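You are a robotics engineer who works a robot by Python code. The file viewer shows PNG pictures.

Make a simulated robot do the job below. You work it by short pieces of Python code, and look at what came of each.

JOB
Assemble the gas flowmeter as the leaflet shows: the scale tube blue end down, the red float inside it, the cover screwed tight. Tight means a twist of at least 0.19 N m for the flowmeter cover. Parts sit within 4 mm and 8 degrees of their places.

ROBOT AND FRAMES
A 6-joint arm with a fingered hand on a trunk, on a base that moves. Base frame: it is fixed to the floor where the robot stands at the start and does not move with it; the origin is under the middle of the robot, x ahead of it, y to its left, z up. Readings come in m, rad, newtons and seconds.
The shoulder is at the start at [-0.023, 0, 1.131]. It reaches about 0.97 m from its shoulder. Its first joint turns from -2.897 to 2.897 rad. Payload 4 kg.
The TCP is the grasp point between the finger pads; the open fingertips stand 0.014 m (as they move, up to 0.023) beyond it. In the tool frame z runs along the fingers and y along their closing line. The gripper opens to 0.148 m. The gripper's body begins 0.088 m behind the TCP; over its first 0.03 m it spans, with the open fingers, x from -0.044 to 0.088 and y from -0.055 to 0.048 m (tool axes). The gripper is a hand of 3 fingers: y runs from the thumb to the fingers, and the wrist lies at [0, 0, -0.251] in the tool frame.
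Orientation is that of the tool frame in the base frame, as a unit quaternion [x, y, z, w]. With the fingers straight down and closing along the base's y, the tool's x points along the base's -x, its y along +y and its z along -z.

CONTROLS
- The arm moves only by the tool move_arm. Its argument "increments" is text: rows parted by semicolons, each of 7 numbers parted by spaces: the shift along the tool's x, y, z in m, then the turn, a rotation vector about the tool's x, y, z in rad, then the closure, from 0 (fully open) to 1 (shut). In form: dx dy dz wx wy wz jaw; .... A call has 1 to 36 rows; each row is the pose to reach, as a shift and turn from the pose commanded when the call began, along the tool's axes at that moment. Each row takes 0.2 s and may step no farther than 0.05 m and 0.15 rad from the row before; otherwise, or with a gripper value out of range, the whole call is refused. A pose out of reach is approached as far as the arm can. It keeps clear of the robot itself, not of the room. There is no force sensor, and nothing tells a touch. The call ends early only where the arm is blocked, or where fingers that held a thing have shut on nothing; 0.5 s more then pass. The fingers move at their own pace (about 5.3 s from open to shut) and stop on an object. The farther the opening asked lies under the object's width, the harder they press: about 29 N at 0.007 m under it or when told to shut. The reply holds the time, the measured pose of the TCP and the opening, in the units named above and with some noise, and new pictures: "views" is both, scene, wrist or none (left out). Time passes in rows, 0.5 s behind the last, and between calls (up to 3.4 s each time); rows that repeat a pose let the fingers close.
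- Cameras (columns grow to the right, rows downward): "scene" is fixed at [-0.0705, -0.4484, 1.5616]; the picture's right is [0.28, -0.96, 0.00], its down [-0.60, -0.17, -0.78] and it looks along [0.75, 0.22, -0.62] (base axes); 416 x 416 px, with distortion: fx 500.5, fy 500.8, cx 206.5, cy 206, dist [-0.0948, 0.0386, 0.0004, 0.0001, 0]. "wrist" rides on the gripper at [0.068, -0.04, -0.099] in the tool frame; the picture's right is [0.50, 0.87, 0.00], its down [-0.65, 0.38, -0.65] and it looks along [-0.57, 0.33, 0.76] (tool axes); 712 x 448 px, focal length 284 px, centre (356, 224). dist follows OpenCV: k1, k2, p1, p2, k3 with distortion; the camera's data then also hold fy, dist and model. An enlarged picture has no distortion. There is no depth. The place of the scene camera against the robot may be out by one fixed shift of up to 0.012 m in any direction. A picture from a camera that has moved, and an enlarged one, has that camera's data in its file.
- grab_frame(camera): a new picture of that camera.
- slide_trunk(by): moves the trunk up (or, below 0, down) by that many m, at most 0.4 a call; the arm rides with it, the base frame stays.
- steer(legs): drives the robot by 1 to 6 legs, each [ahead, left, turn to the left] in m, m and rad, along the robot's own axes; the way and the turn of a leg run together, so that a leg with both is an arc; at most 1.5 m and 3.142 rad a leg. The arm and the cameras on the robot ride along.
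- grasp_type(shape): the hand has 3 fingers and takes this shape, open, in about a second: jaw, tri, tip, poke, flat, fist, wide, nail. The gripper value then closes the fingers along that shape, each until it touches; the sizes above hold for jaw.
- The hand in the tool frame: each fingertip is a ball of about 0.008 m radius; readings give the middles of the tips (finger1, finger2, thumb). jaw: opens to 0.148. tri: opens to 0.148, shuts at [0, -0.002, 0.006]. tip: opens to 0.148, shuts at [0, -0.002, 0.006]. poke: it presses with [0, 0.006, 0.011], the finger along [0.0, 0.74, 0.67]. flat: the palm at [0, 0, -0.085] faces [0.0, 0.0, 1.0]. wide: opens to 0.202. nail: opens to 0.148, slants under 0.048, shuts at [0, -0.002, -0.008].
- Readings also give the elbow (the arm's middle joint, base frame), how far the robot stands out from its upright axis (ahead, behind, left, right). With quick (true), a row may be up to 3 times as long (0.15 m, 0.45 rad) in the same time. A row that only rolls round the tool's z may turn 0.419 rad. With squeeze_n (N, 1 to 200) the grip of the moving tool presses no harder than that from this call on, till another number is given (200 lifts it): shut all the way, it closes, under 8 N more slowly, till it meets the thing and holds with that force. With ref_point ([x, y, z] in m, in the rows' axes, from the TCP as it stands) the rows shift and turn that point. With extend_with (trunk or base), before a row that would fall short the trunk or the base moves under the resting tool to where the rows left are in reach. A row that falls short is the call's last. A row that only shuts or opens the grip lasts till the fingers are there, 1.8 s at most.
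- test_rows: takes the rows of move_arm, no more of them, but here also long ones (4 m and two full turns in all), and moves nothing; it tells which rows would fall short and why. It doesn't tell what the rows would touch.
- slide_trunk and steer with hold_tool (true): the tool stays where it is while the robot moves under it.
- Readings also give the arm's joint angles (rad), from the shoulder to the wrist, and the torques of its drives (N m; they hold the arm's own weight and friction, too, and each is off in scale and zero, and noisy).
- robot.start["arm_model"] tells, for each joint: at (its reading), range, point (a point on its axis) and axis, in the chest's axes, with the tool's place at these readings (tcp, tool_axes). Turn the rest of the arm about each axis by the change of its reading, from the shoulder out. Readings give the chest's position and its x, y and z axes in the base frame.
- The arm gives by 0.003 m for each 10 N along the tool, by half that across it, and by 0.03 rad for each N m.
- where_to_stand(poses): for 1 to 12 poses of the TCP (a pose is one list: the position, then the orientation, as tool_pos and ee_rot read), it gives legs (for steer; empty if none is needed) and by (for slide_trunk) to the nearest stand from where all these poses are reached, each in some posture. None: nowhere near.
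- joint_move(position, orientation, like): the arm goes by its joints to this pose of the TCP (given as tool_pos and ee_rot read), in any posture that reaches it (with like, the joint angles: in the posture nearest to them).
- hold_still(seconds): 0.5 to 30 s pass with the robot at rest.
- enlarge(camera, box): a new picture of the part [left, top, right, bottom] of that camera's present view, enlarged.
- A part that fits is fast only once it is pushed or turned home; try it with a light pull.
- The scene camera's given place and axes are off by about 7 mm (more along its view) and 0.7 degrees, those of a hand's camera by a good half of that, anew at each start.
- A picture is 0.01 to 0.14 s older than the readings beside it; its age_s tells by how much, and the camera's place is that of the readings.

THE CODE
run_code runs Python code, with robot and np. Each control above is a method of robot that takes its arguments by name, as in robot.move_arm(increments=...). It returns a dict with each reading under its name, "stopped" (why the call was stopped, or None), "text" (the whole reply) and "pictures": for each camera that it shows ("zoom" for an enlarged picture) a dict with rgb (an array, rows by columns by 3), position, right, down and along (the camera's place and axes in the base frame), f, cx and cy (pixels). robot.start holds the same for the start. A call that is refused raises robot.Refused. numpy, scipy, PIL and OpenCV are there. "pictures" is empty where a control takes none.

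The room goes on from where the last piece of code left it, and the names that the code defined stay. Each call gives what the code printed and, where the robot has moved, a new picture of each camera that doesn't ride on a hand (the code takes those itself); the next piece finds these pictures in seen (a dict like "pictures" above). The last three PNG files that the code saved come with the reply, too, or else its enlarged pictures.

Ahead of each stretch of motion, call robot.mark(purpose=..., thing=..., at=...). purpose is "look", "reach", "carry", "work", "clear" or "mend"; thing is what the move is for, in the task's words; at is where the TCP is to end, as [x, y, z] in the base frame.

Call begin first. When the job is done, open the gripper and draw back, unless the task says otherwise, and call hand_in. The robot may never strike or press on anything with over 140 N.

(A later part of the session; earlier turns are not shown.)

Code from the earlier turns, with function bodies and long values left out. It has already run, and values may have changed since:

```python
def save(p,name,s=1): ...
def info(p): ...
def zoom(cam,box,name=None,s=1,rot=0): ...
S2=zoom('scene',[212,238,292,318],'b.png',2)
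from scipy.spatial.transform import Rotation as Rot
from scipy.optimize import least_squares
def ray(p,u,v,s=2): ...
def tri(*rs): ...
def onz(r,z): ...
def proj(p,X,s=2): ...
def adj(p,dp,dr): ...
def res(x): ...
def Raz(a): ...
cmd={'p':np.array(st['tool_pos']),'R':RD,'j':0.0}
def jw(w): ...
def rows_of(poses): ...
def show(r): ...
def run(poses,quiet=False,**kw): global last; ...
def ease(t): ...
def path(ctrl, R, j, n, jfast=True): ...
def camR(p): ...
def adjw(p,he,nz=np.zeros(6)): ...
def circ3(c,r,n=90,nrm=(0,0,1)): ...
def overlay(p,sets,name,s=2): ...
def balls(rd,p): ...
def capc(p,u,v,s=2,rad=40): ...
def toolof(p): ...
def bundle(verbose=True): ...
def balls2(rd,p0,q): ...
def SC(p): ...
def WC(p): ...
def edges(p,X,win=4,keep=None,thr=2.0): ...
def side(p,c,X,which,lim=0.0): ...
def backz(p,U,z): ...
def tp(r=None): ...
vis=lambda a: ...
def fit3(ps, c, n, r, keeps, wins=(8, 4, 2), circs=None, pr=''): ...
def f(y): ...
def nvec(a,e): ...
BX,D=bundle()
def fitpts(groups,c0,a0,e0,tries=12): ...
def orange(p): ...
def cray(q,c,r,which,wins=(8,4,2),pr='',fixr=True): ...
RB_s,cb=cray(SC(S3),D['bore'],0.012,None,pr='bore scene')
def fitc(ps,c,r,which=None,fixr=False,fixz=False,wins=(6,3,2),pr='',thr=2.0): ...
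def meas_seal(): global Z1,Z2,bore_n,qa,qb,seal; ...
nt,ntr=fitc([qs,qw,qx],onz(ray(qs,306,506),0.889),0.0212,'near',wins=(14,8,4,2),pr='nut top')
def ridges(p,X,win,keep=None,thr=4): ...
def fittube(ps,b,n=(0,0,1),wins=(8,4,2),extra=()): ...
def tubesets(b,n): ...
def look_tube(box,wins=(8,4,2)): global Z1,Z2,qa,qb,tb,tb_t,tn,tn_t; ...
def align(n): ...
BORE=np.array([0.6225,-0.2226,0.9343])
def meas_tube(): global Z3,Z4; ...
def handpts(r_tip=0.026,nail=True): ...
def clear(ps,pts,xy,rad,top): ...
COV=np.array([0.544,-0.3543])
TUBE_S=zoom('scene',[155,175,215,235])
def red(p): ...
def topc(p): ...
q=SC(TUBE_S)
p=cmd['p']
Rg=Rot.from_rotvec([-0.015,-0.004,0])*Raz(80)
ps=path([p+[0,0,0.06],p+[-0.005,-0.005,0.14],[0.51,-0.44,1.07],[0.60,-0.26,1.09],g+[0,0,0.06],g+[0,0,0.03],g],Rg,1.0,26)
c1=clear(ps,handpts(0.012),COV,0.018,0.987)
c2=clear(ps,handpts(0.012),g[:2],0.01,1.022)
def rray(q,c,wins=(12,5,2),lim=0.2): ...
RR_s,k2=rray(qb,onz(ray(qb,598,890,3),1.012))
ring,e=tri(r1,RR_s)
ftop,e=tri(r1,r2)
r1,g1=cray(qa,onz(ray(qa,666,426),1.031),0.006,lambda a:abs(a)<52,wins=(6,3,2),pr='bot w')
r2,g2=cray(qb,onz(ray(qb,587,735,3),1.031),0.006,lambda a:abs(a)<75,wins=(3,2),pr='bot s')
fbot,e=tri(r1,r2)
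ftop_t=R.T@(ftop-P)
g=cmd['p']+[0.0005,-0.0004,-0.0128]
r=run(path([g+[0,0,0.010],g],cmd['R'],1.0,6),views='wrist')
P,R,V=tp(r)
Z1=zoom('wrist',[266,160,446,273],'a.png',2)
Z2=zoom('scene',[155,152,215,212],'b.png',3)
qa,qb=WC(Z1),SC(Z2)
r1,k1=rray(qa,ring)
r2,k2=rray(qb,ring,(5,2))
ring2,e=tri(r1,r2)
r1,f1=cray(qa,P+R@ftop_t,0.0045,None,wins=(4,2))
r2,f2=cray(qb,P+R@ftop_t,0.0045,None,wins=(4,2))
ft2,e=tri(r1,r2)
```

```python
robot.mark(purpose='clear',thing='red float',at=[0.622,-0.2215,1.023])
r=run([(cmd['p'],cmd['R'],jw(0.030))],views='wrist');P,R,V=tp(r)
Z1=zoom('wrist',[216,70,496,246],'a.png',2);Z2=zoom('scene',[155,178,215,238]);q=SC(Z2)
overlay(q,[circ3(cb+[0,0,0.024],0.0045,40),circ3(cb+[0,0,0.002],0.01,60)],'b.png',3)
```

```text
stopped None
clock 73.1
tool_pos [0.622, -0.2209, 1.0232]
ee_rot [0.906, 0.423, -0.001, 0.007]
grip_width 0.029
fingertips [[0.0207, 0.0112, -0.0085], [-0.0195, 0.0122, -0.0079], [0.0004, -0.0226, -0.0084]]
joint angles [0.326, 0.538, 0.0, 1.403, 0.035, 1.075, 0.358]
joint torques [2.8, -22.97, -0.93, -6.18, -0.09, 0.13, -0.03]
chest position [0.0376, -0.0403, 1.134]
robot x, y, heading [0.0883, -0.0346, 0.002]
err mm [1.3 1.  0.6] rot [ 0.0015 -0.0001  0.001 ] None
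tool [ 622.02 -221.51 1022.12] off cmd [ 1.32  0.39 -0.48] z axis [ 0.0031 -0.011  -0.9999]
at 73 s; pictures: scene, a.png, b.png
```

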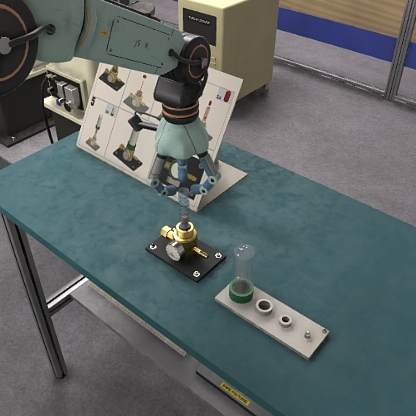

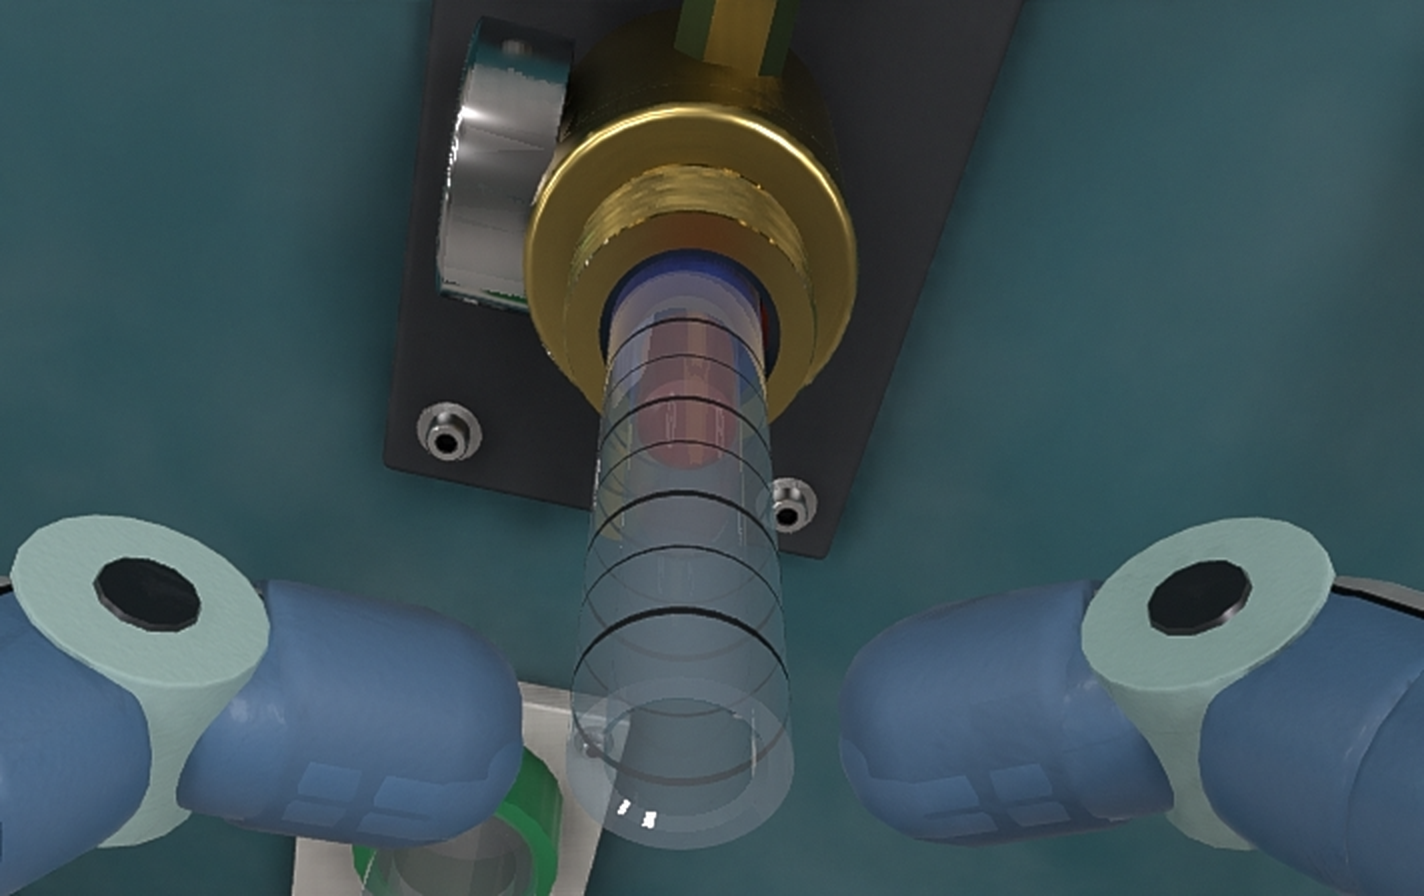

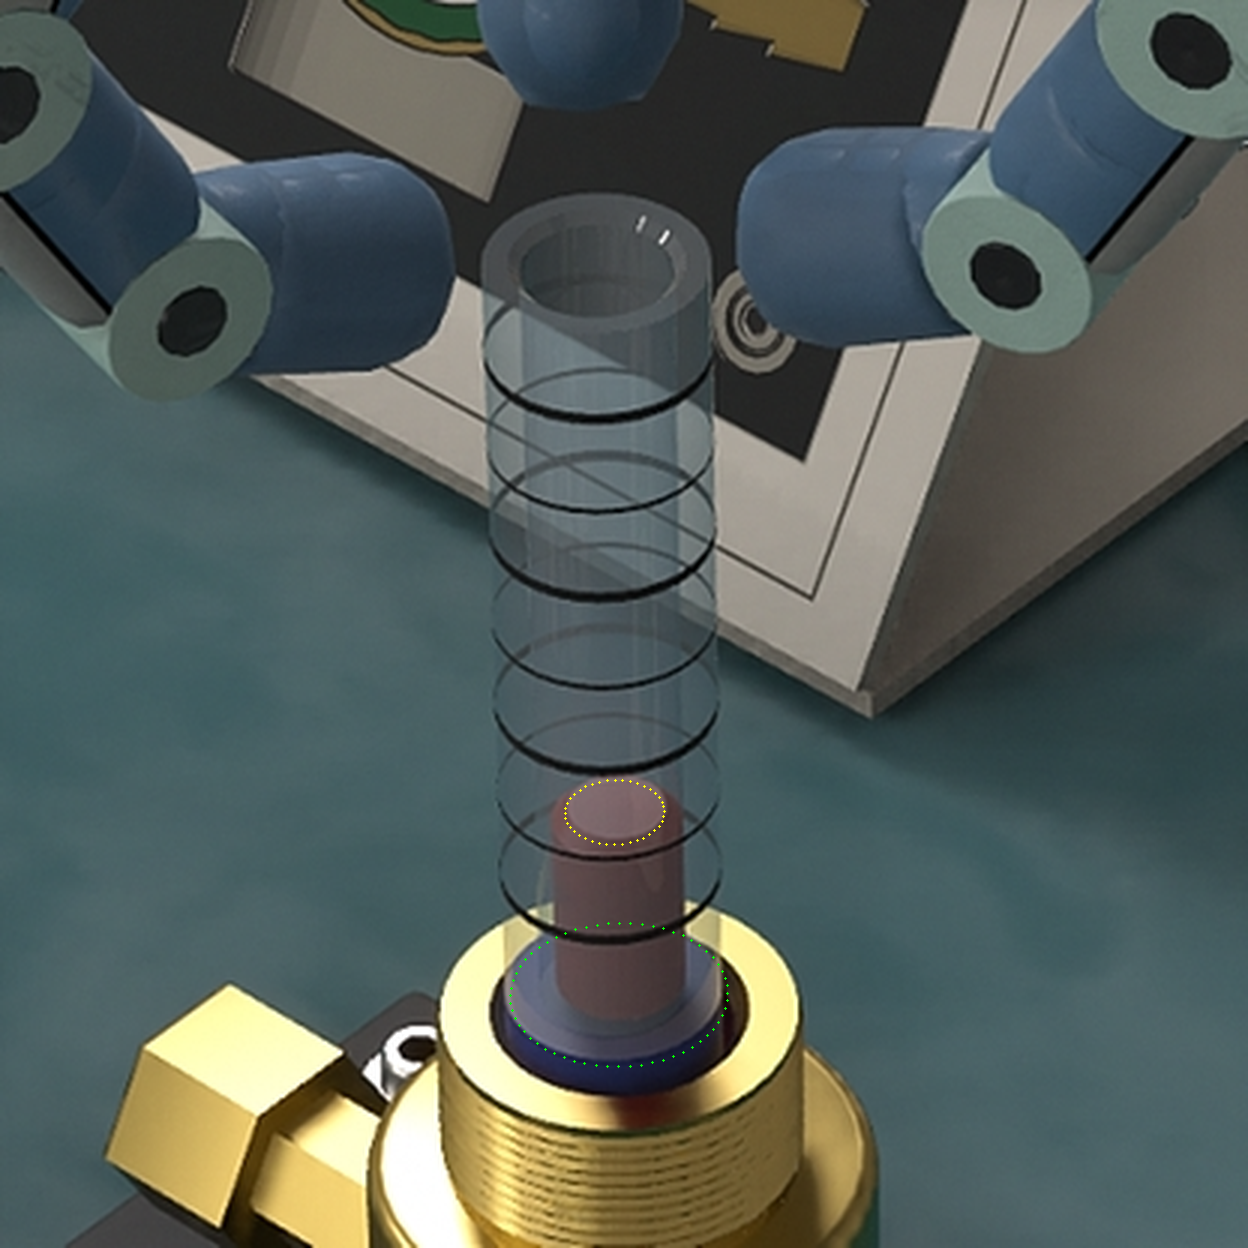

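```python
TUBE_S2=zoom('scene',[155,178,215,238])
robot.mark(purpose='reach',thing='flowmeter cover',at=[0.5435,-0.354,0.955])
r=robot.grasp_type(shape='jaw');cmd['j']=0.0;print(r['fingertips'])
p=cmd['p'];Rg=Raz(228);g=np.array([*COV,0.955])-Rg.apply([0,0.0008,0])-[0.0015,-0.0002,0.0003]
ps=path([p+[0,0,0.05],p+[0,0,0.07],[0.57,-0.31,1.08],g+[0,0,0.11],g+[0,0,0.08],g+[0,0,0.04],g],Rg,jw(0.056),31)
ps=[(a,b,jw(0.056)*min(1,(i+1)/20)) for i,(a,b,j) in enumerate(ps)]
c2=np.array([clear([q],handpts(0.008+0.074*(1-q[2]),False),BORE[:2],0.01,1.022)[0] for q in ps]);c1=np.array([clear([q],handpts(0.008+0.074*(1-q[2]),False),COV,0.018,0.987)[0] for q in ps]);print(c1.min(),c2.min())
t=robot.test_rows(increments=rows_of(ps))['text'];print(t)
if c1.min()>0.004 and c2.min()>0.008 and 'would fall' not in t:
    r=run(ps,views='wrist',squeeze_n=200);P,R,V=tp(r)
    Z1=zoom('wrist',[116,70,596,372],'a.png',2);Z2=zoom('scene',[200,225,290,315],'b.png',3)
```

```text
[[0.0697, 0.0403, 0.006], [-0.0701, 0.0397, 0.0053], [0.0005, -0.0811, 0.0061]]
0.00770110640789908 0.038370277659970635
every row is in reach
fingertips at the last pose, as now bent (base frame): [[0.465, -0.338, 0.95], [0.598, -0.295, 0.95], [0.569, -0.432, 0.95]]
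stopped None
clock 80.5
tool_pos [0.5433, -0.3557, 0.9567]
ee_rot [-0.155, 0.988, 0.0, -0.001]
grip_width 0.0558
fingertips [[0.0306, 0.0179, 0.006], [-0.0311, 0.0183, 0.0064], [-0.0003, -0.0365, 0.0065]]
joint angles [0.597, 0.611, 0.0, 1.513, 0.086, 0.916, -2.525]
joint torques [4.02, -23.95, -0.88, -5.34, -0.1, 0.0, -0.03]
chest position [0.0376, -0.0403, 1.134]
robot x, y, heading [0.0883, -0.0346, 0.002]
err mm [ 0.5528 -0.8392  2.    ] rot [-0.0003  0.002  -0.0029] None
tool [ 542.71 -355.55  954.36] off cmd [-0.04 -0.69 -0.34] z axis [-0.0045 -0.0018 -1.    ]
at 81 s; pictures: scene, a.png, b.png
```

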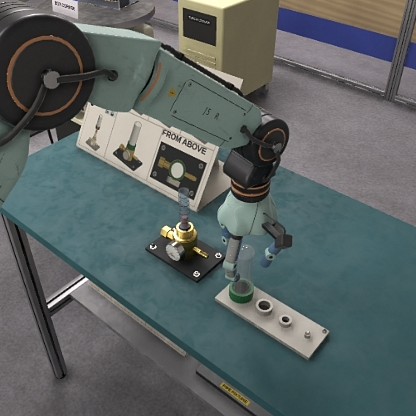

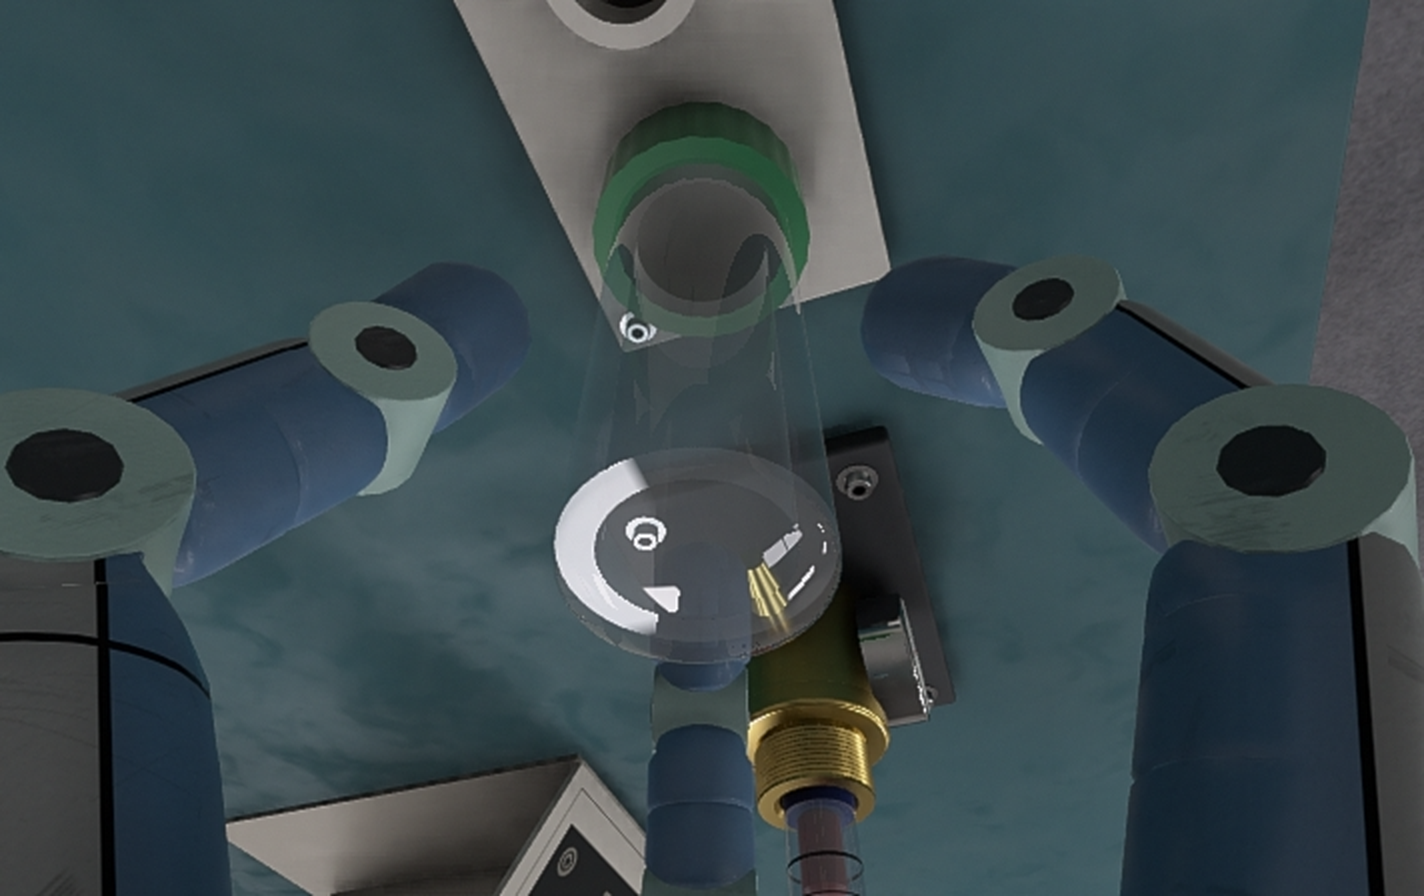

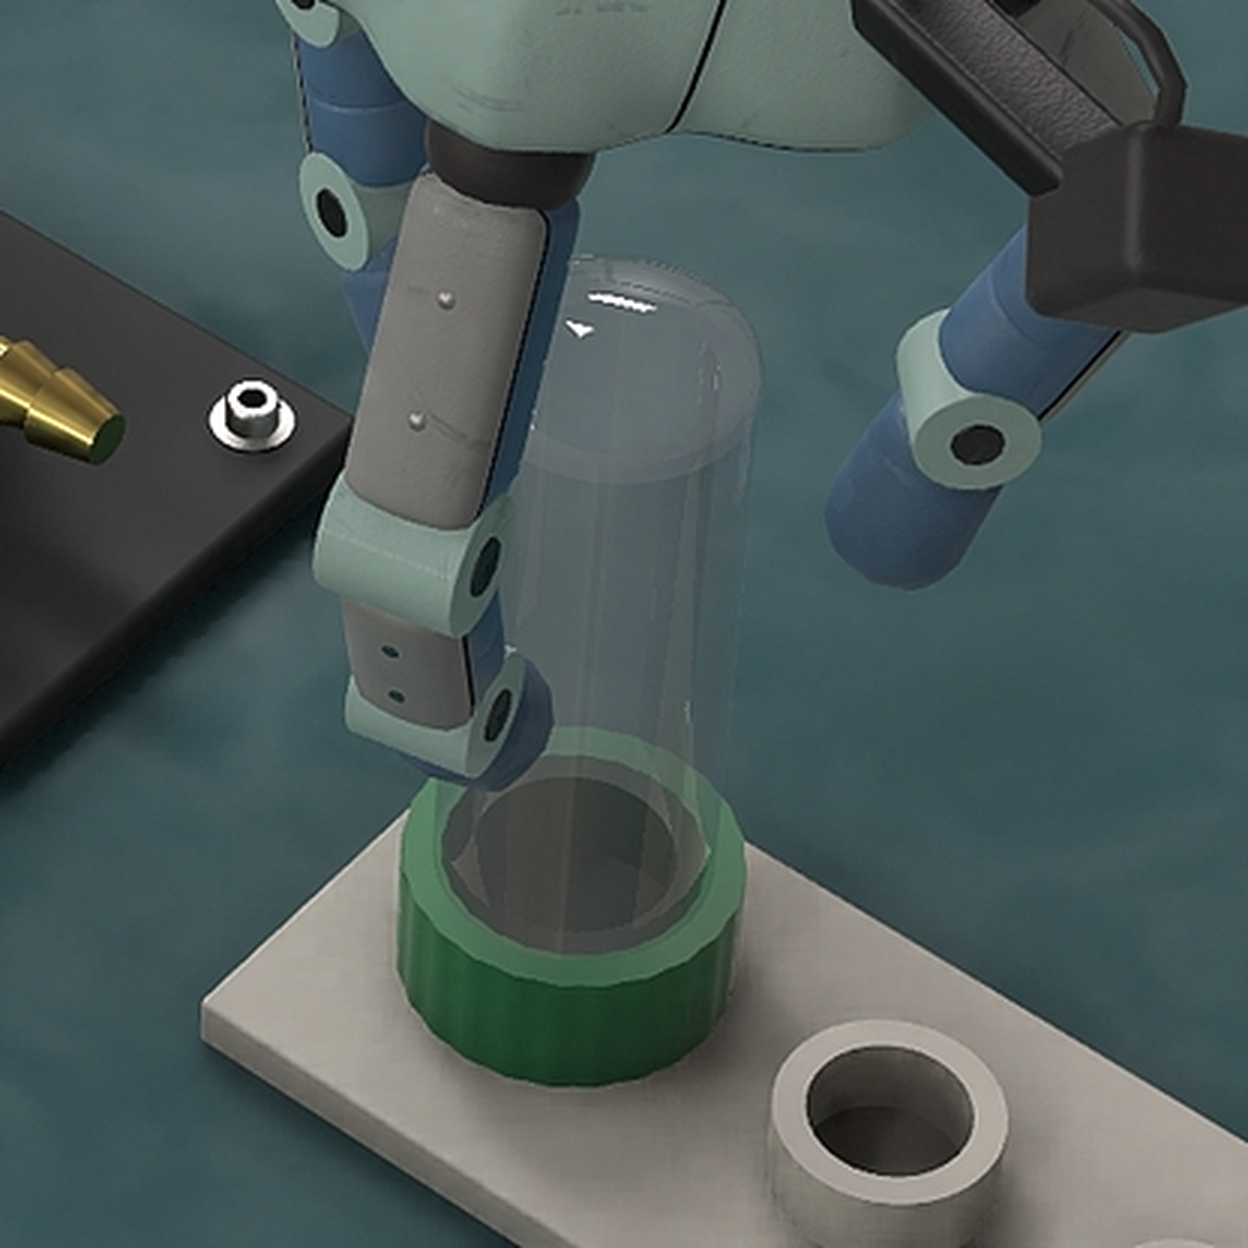

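```python
qa,qb=WC(Z1),SC(Z2)
n0,nr=fitc([qa],nt,0.0226,lambda a:abs(a)<95,fixr=True,wins=(8,4,2),pr='nut top w')
d0,dr=fitc([qa],onz(ray(qa,697,556),0.977),0.018,lambda a:abs(a)<85,fixr=True,wins=(6,3,2),pr='dome w',thr=1)
d1,_=fitc([qa,SC(S2)],[*COV,0.977],0.018,lambda a:abs(a)<85,wins=(8,4,2),pr='dome both',thr=1)
print(R.T@(n0-P),R.T@(d0-P),R.T@(d1-P))
off=R.T@(np.array([*n0[:2],0.949])-P);print(off)
overlay(qa,[circ3(n0,nr),circ3(d0,dr)],'c.png')
```

```text
nut top w c [ 542.86 -354.75  886.47] dia 45.20 med res 0.077 [80]
dome w c [ 541.2  -356.68  976.26] dia 36.00 med res 0.036 [73]
dome both c [ 544.86 -352.93  977.3 ] dia 38.21 med res 0.139 [32, 39]
[-0.0007  0.0007  0.0679] [ 0.0019 -0.0006 -0.0219] [-0.0027  0.0018 -0.023 ]
[-0.0004  0.0007  0.0054]
at 81 s; pictures: c.png
```

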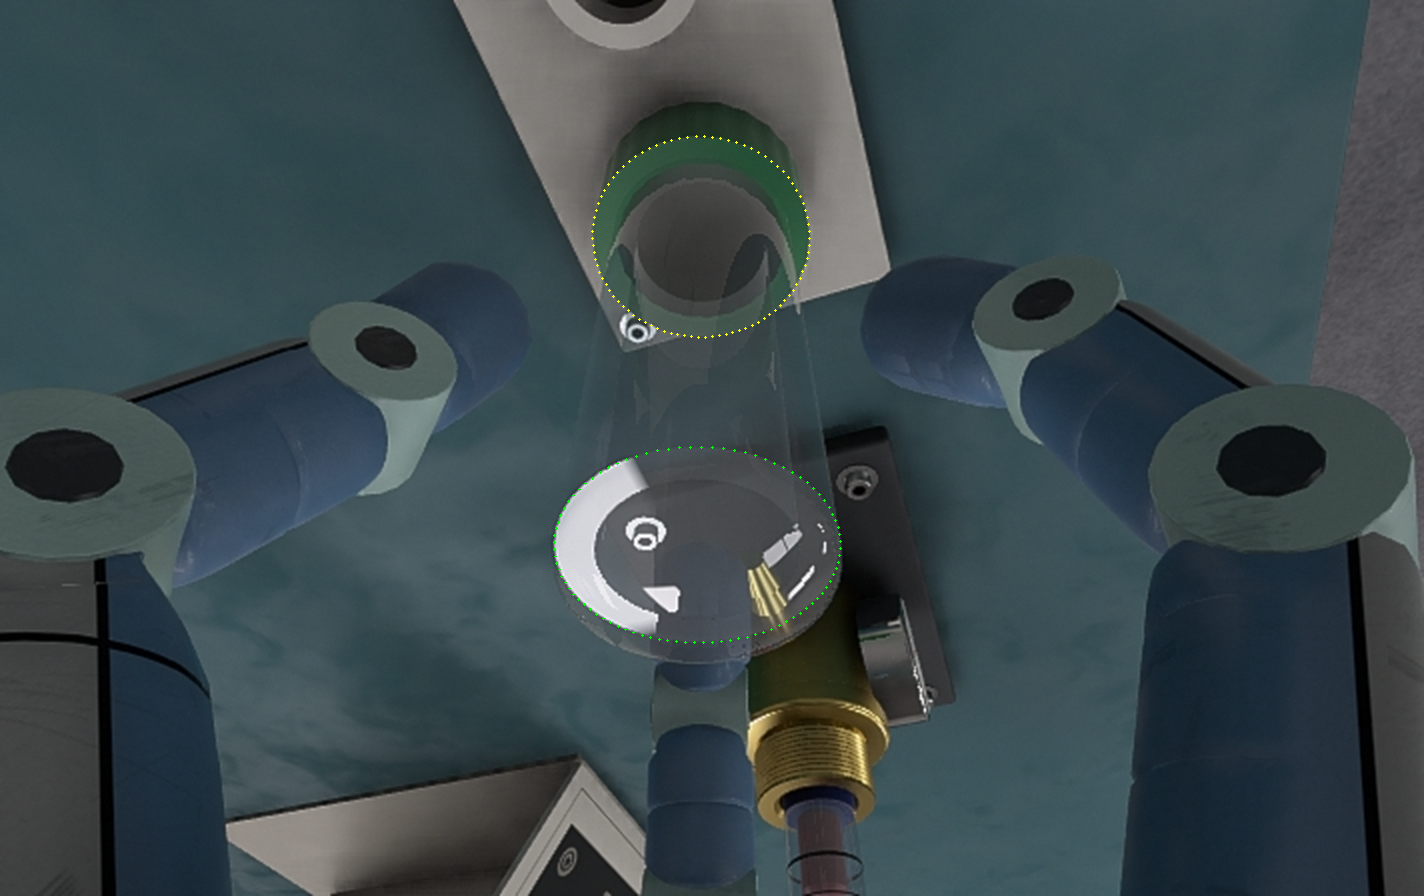

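```python
C0=zoom('wrist',[176,90,536,317]);R_c0=R.copy();P_c0=P.copy()
d0,dr=fitc([WC(C0)],[*n0[:2],0.9735],0.0185,lambda a:abs(a)<85,fixr=True,wins=(10,5,2),pr='dome w',thr=1)
r=run([(cmd['p'],cmd['R'],1.0)]*2,squeeze_n=15)
robot.mark(purpose='carry',thing='flowmeter cover',at=[0.6225,-0.2226,1.012])
C1=zoom('wrist',[176,90,536,317],'c.png',2)
if 0.028<r['grip_width']<0.045:
    r=run(path([cmd['p']+[0,0,0.015]],cmd['R'],1.0,4),views='wrist');P,R,V=tp(r)
Z1=zoom('wrist',[176,90,536,317],'a.png',2);Z2=zoom('scene',[200,220,290,310],'b.png',3)
```

```text
dome w c [ 542.74 -355.06  974.15] dia 37.00 med res 0.024 [73]
stopped None
clock 82.4
tool_pos [0.5437, -0.3548, 0.9563]
ee_rot [-0.155, 0.988, 0.0, -0.001]
grip_width 0.0321
fingertips [[0.019, 0.0114, 0.0058], [-0.0209, 0.0118, 0.0052], [0.0003, -0.0225, 0.0054]]
joint angles [0.599, 0.611, 0.0, 1.513, 0.087, 0.915, -2.527]
joint torques [3.48, -23.93, -0.98, -5.84, -0.14, 0.15, -0.08]
chest position [0.0377, -0.0403, 1.134]
robot x, y, heading [0.0883, -0.0346, 0.002]
err mm [0.9528 0.0608 1.6   ] rot [-0.0003  0.002  -0.0029] None
stopped None
clock 83.7
tool_pos [0.5441, -0.3559, 0.9697]
ee_rot [-0.155, 0.988, 0.0, -0.001]
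grip_width 0.0316
fingertips [[0.0187, 0.011, 0.0051], [-0.0209, 0.0118, 0.0052], [0.0003, -0.0225, 0.0054]]
joint angles [0.6, 0.592, 0.0, 1.501, 0.086, 0.948, -2.527]
joint torques [3.41, -23.38, -0.9, -6.17, -0.13, 0.14, -0.07]
chest position [0.0377, -0.0404, 1.134]
robot x, y, heading [0.0883, -0.0346, 0.002]
err mm [ 1.3528 -1.0392  0.    ] rot [-0.0003  0.002  -0.0029] None
tool [ 542.15 -356.43  968.85] off cmd [-0.59 -1.57 -0.85] z axis [-0.0057 -0.0008 -1.    ]
at 84 s; pictures: scene, c.png, a.png, b.png
```

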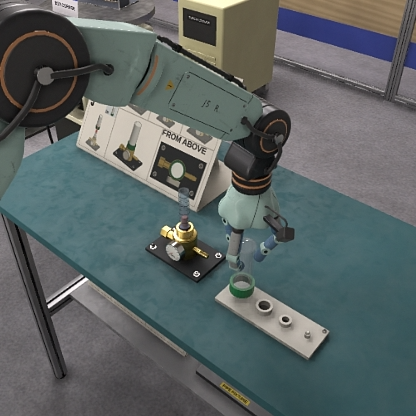

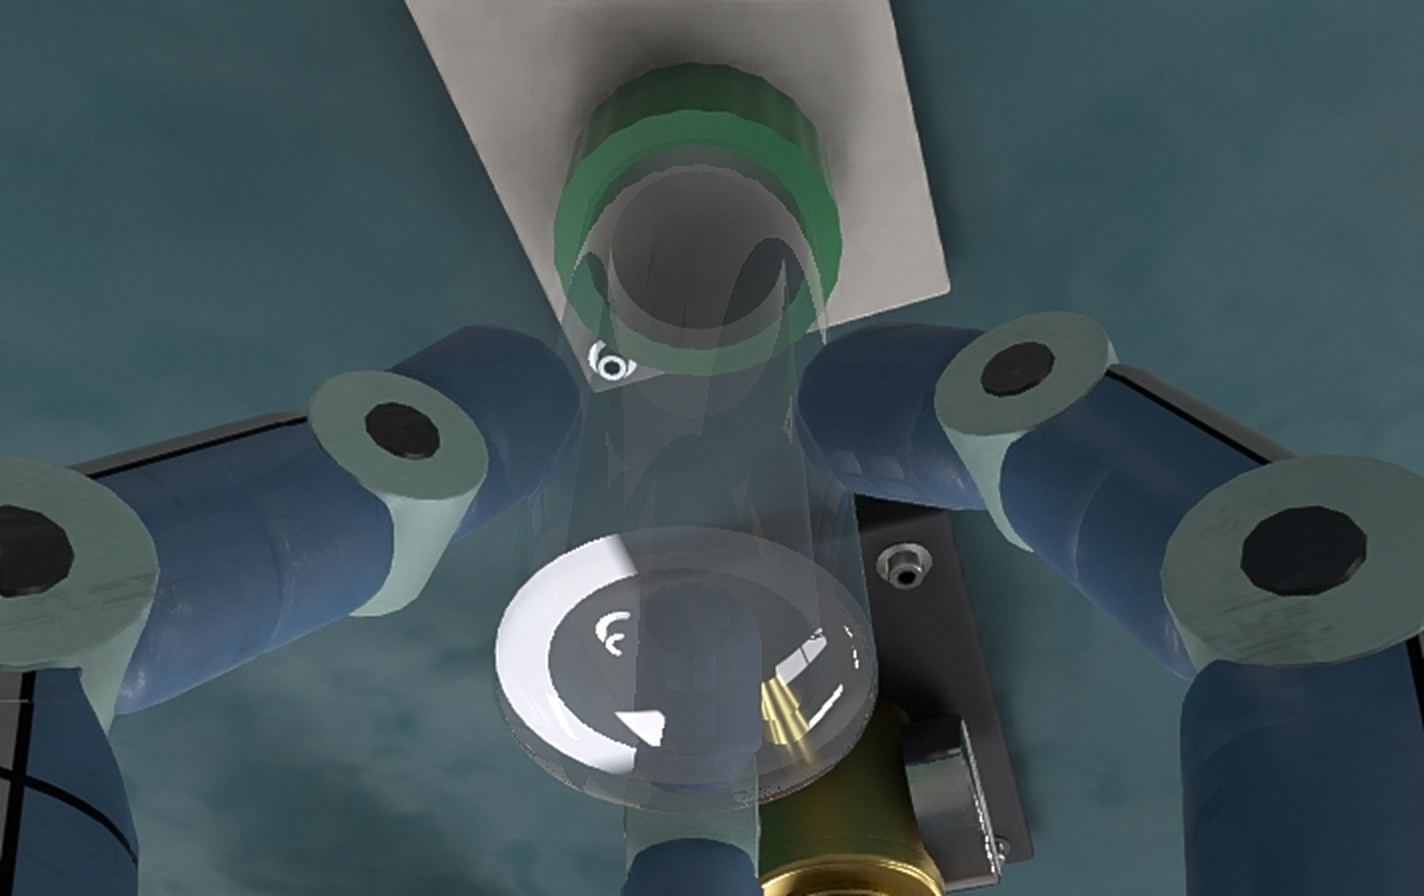

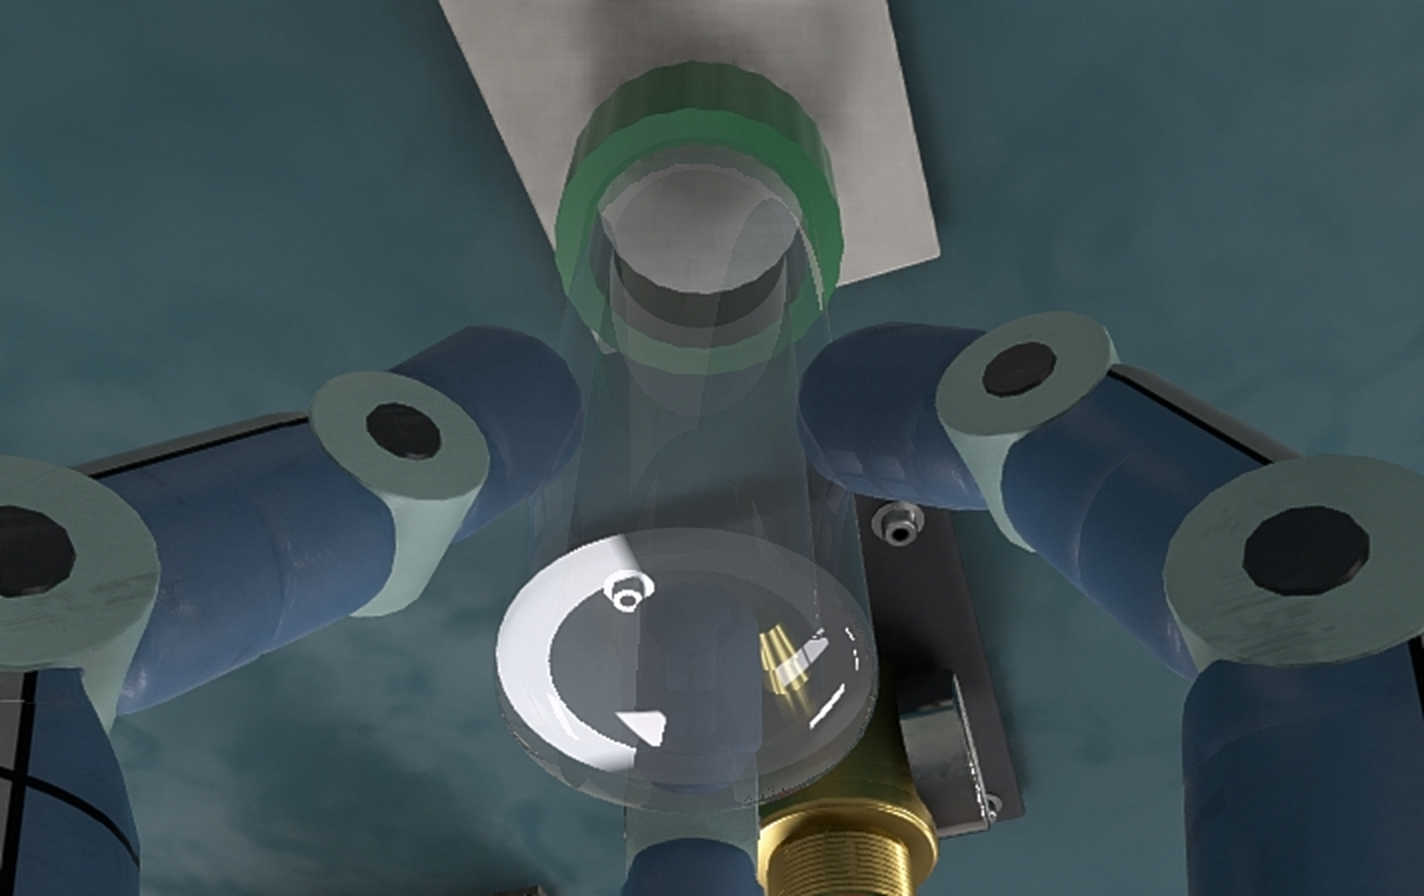

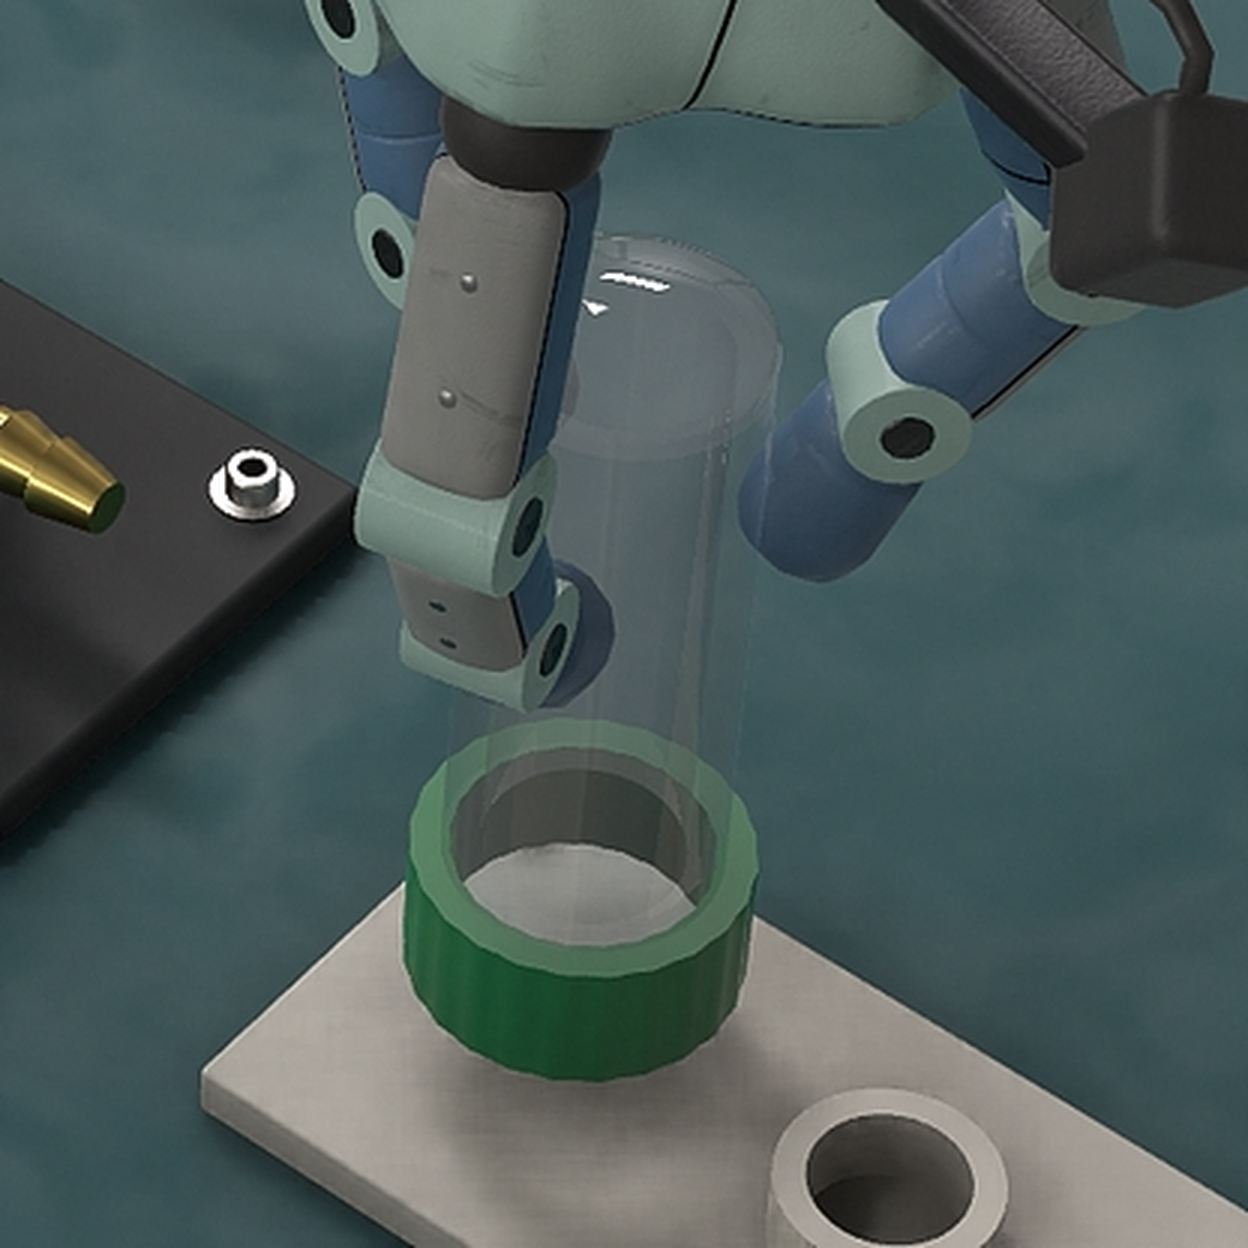

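```python
def cov_in_tool(pic,nz,dz,n_xy=(0,0),d_xy=(0,0),free=False):
    q=WC(pic);P,R=toolof(pic)
    n,_=fitc([q],P+R@[*n_xy,nz],0.0226,lambda a:abs(a)<95,fixr=True,fixz=True,wins=(8,4,3),pr=' nut')
    d,_=fitc([q],P+R@[*d_xy,dz],0.0185,lambda a:abs(a)<85,fixr=True,fixz=not free,wins=(8,4,2),pr=' dome',thr=1)
    return R.T@(n-P),R.T@(d-P)
nA,dA=cov_in_tool(C0,0.0668,-0.0197);print(nA,dA,'ref tilt',np.degrees((R_c0@(dA-nA))[:2]/0.0865));ref=(R_c0@(dA-nA))*[1,1,0]
nB,dB=cov_in_tool(Z1,0.0668,-0.0197,free=True);dzz=dB[2]+0.0197
_,dA2=cov_in_tool(C0,0.0668,-0.0197,free=True);dzz=dB[2]-dA2[2];print('slide',dzz)
nB,dB=cov_in_tool(Z1,0.0668+dzz,-0.0197+dzz);print(nB,dB)
ax_t=(dB-nB)-R_c0.T@ref;ax_t/=np.linalg.norm(ax_t);print('axis in tool',ax_t,'world tilt',np.degrees((R@ax_t)[:2]))
```

```text
nut c [ 542.6  -355.03  887.56] dia 45.20 med res 0.100 [82]
 dome c [ 542.8  -355.    974.06] dia 37.00 med res 0.023 [73]
[-0.0004  0.0005  0.0668] [-0.0002  0.0005 -0.0197] ref tilt [0.1305 0.0182]
 nut c [ 542.41 -355.09  902.05] dia 45.20 med res 0.115 [78]
 dome c [ 543.38 -355.73  989.06] dia 37.00 med res 0.041 [71]
 nut c [ 542.6  -355.03  887.56] dia 45.20 med res 0.100 [82]
 dome c [ 542.75 -355.05  974.13] dia 37.00 med res 0.026 [73]
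slide -0.00044277750087444445
 nut c [ 542.3 -355.2  902.5] dia 45.20 med res 0.109 [78]
 dome c [ 543.42 -355.69  989.  ] dia 37.00 med res 0.039 [71]
[-0.0009  0.0011  0.0664] [-0.0013  0.0003 -0.0201]
axis in tool [-0.0026 -0.008  -1.    ] world tilt [ 0.6087 -0.3447]
at 84 s; pictures: none, as the robot has not moved
```

```python
nut_t=nB;dome_t=dB
# desired true orientation: cover axis vertical; the true hand is turned by about Rerr from the commanded one
Rerr=Rot.from_rotvec([0.001,0.0035,0])
def Rcov(az):
    R0=Raz(az);return Rerr.inv()*align(R0.apply(ax_t))*R0
Rg=Rcov(259)
g=np.array([0.6224,-0.2224,1.0215+0.010+0.020])-(Rerr*Rg).apply(nut_t)-[0.0012,-0.0005,0.0002]
p=cmd['p']
ps=path([p+[0,0,0.10],p+[0,0,0.20],[0.60,-0.26,1.16],g+[0,0,0.035],g],Rg,1.0,22)
A=np.array([q[0] for q in ps]);print(np.c_[A[:,2]-0.087,np.linalg.norm(A[:,:2]-BORE[:2],axis=1)][6:])
t=robot.test_rows(increments=rows_of(ps))['text'];print(t)
ok=all((z-0.087>1.03) or d>0.06 for z,d in zip(A[:,2],np.linalg.norm(A[:,:2]-BORE[:2],axis=1)))
if ok and 'would fall' not in t:
    r=run(ps,views='wrist');P,R,V=tp(r)
    Z1=zoom('wrist',[176,90,536,317],'a.png',2);Z2=zoom('scene',[135,115,235,215],'b.png',3)
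```

```text
[[0.9907 0.1436]
 [1.0113 0.135 ]
 [1.0292 0.1231]
 [1.0434 0.1082]
 [1.0535 0.0911]
 [1.0596 0.073 ]
 [1.062  0.0554]
 [1.0615 0.0394]
 [1.0588 0.0261]
 [1.0545 0.0159]
 [1.0494 0.0089]
 [1.044  0.0047]
 [1.0389 0.0026]
 [1.0346 0.0018]
 [1.0317 0.0017]
 [1.0307 0.0017]]
every row is in reach
fingertips at the last pose, as now bent (base frame): [[0.602, -0.231, 1.114], [0.627, -0.2, 1.114], [0.64, -0.239, 1.114]]
stopped None
clock 88.4
tool_pos [0.6238, -0.2231, 1.1181]
ee_rot [-0.412, 0.911, -0.002, 0.002]
grip_width 0.0318
fingertips [[0.0187, 0.0108, 0.006], [-0.0209, 0.0118, 0.0052], [0.0003, -0.0225, 0.0054]]
joint angles [0.34, 0.471, 0.0, 1.237, 0.044, 1.307, -2.768]
joint torques [2.49, -23.0, -0.88, -6.98, -0.15, 0.05, -0.03]
chest position [0.0376, -0.0403, 1.134]
robot x, y, heading [0.0883, -0.0346, 0.002]
err mm [ 2.9033 -0.0448  0.443 ] rot [ 0.0023  0.006  -0.0058] None
tool [ 623.68 -224.95 1117.63] off cmd [ 2.78 -1.89 -0.03] z axis [ 0.0042 -0.0031 -1.    ]
at 88 s; pictures: scene, a.png, b.png
```

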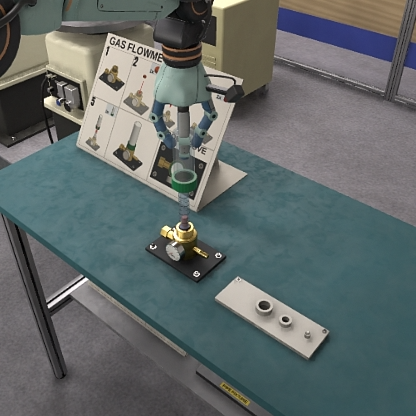

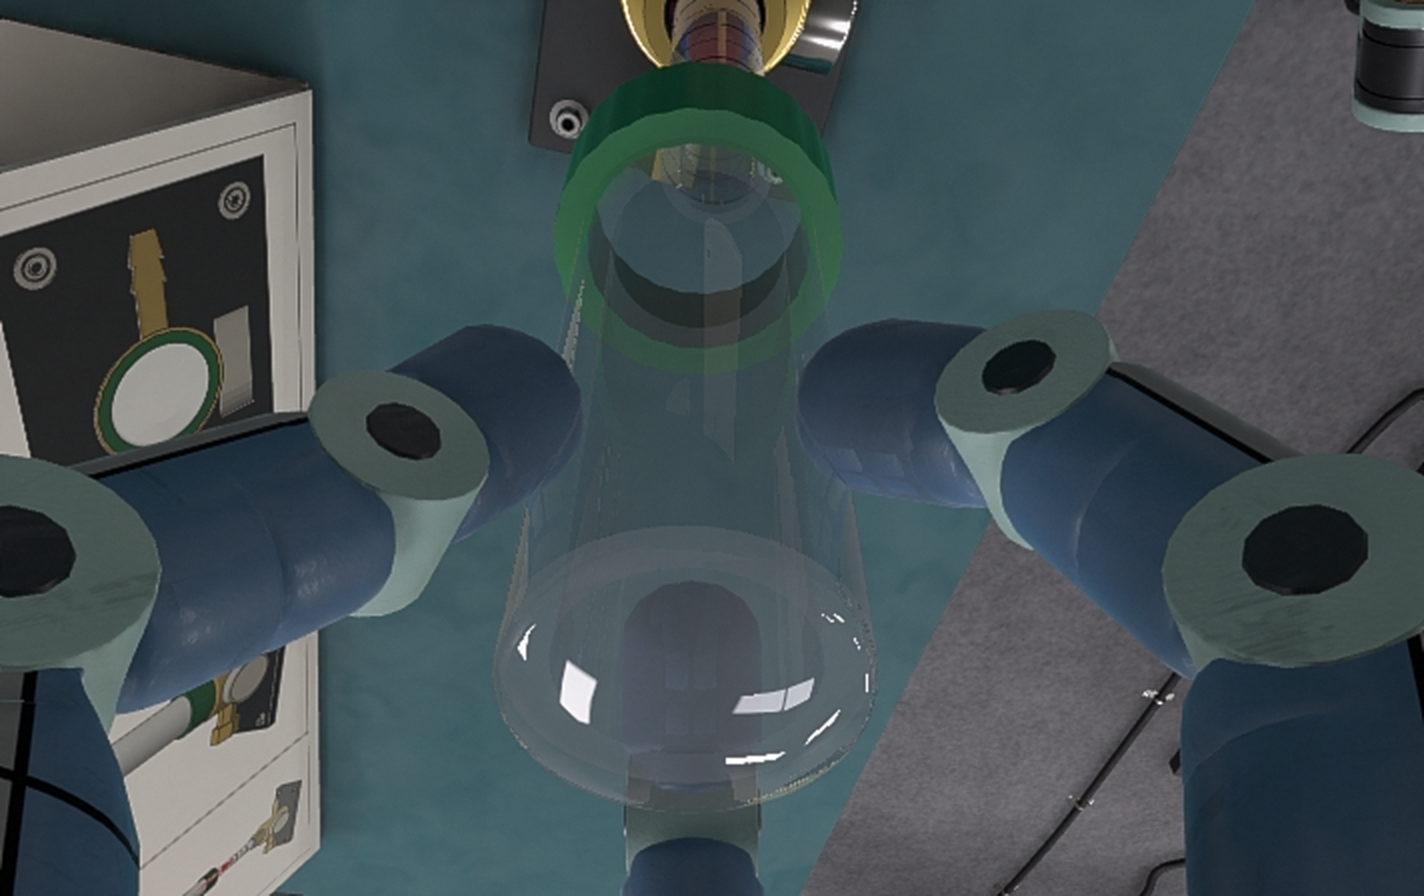

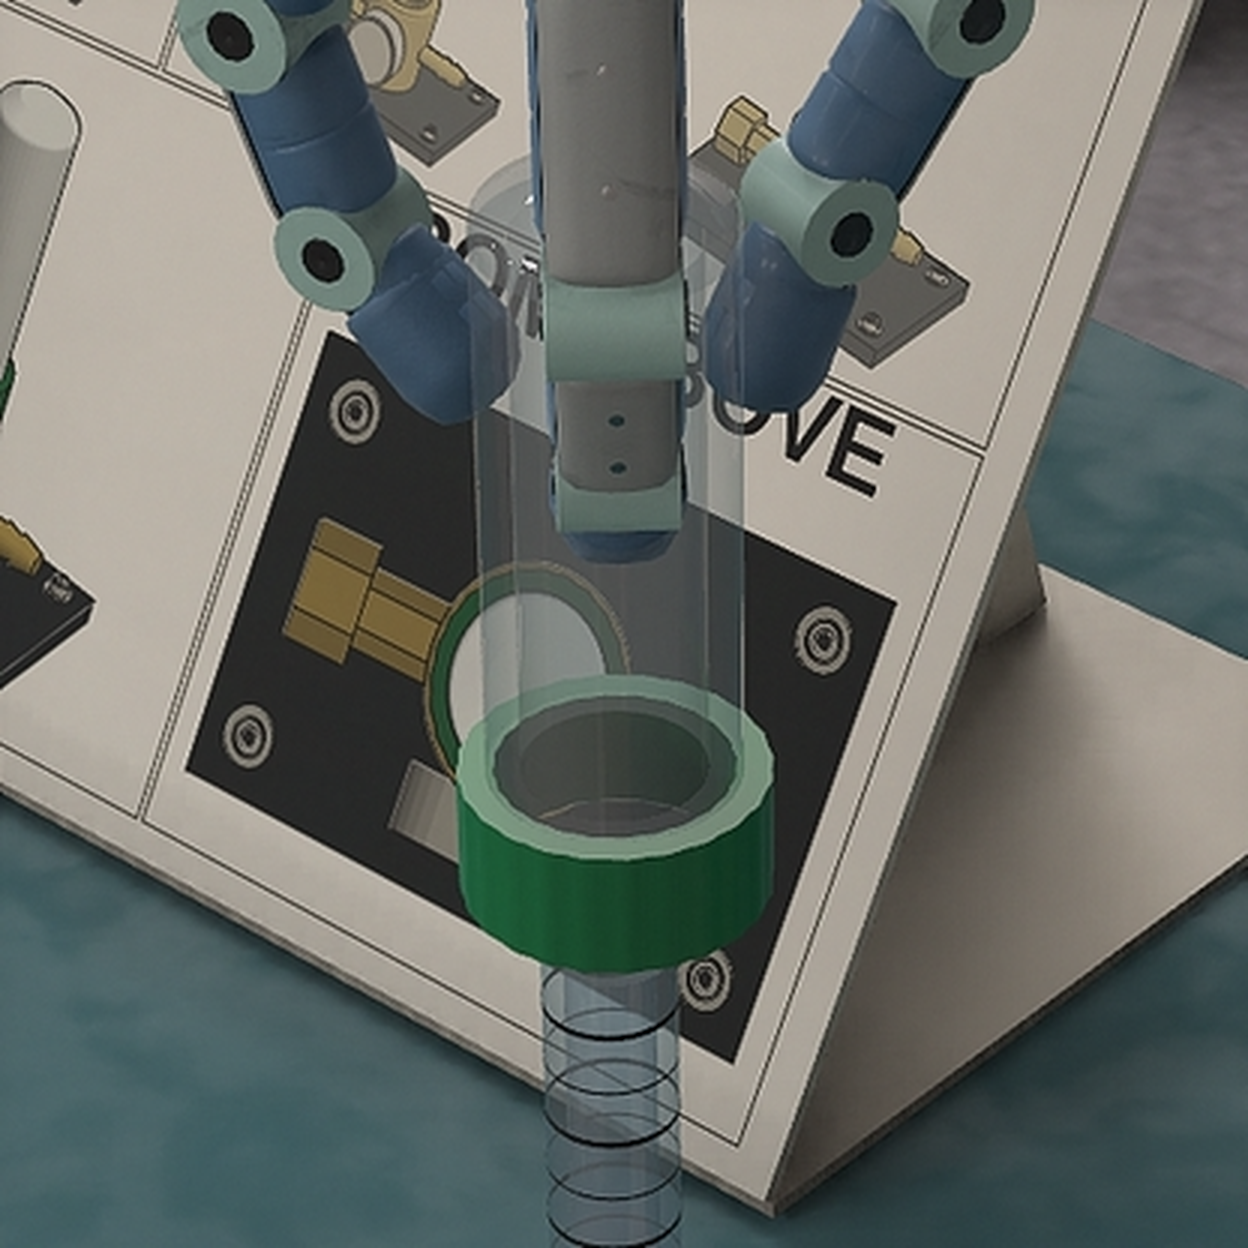

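```python
Z3=zoom('wrist',[256,60,456,186]);qa,qb=WC(Z3),SC(Z2)
r1,n1=cray(qa,P+R@nut_t,0.0226,lambda a:abs(a)<95,wins=(8,5,4),pr='nut w');r2,n2=cray(qb,P+R@nut_t,0.0226,lambda a:abs(a)<88,wins=(6,3,2),pr='nut s')
nut,e=tri(r1,r2);print('nut',nut,e,R.T@(nut-P))
b2=onz(ray(WC(Z1),567,124),D['b4'][2]);print('bolt',b2,D['b4'])
sets=[circ3(n1,.0226),circ3(BORE,.012),circ3(BORE,.0165),circ3([*ring[:2],1.0213],.01),circ3(n1,.0175),circ3(n1-[0,0,.02],.0175),circ3(n1,.0135)]
overlay(qa,sets,'a.png');sets[0]=circ3(n2,.0226);overlay(qb,sets[:4],'b.png',3);save(Z3,'c.png',2)
```

```text
nut w c [ 623.82 -223.86 1051.27] dia 45.20 med res 0.096 [83]
nut s c [ 625.07 -222.69 1051.27] dia 45.20 med res 0.083 [78]
nut [ 0.6238 -0.2236  1.052 ] [0.0005, 0.0005] [-0.0011  0.0012  0.0656]
bolt [ 0.6744 -0.1853  0.8745] [ 0.6751 -0.183   0.8745]
at 88 s; pictures: a.png, b.png, c.png
```

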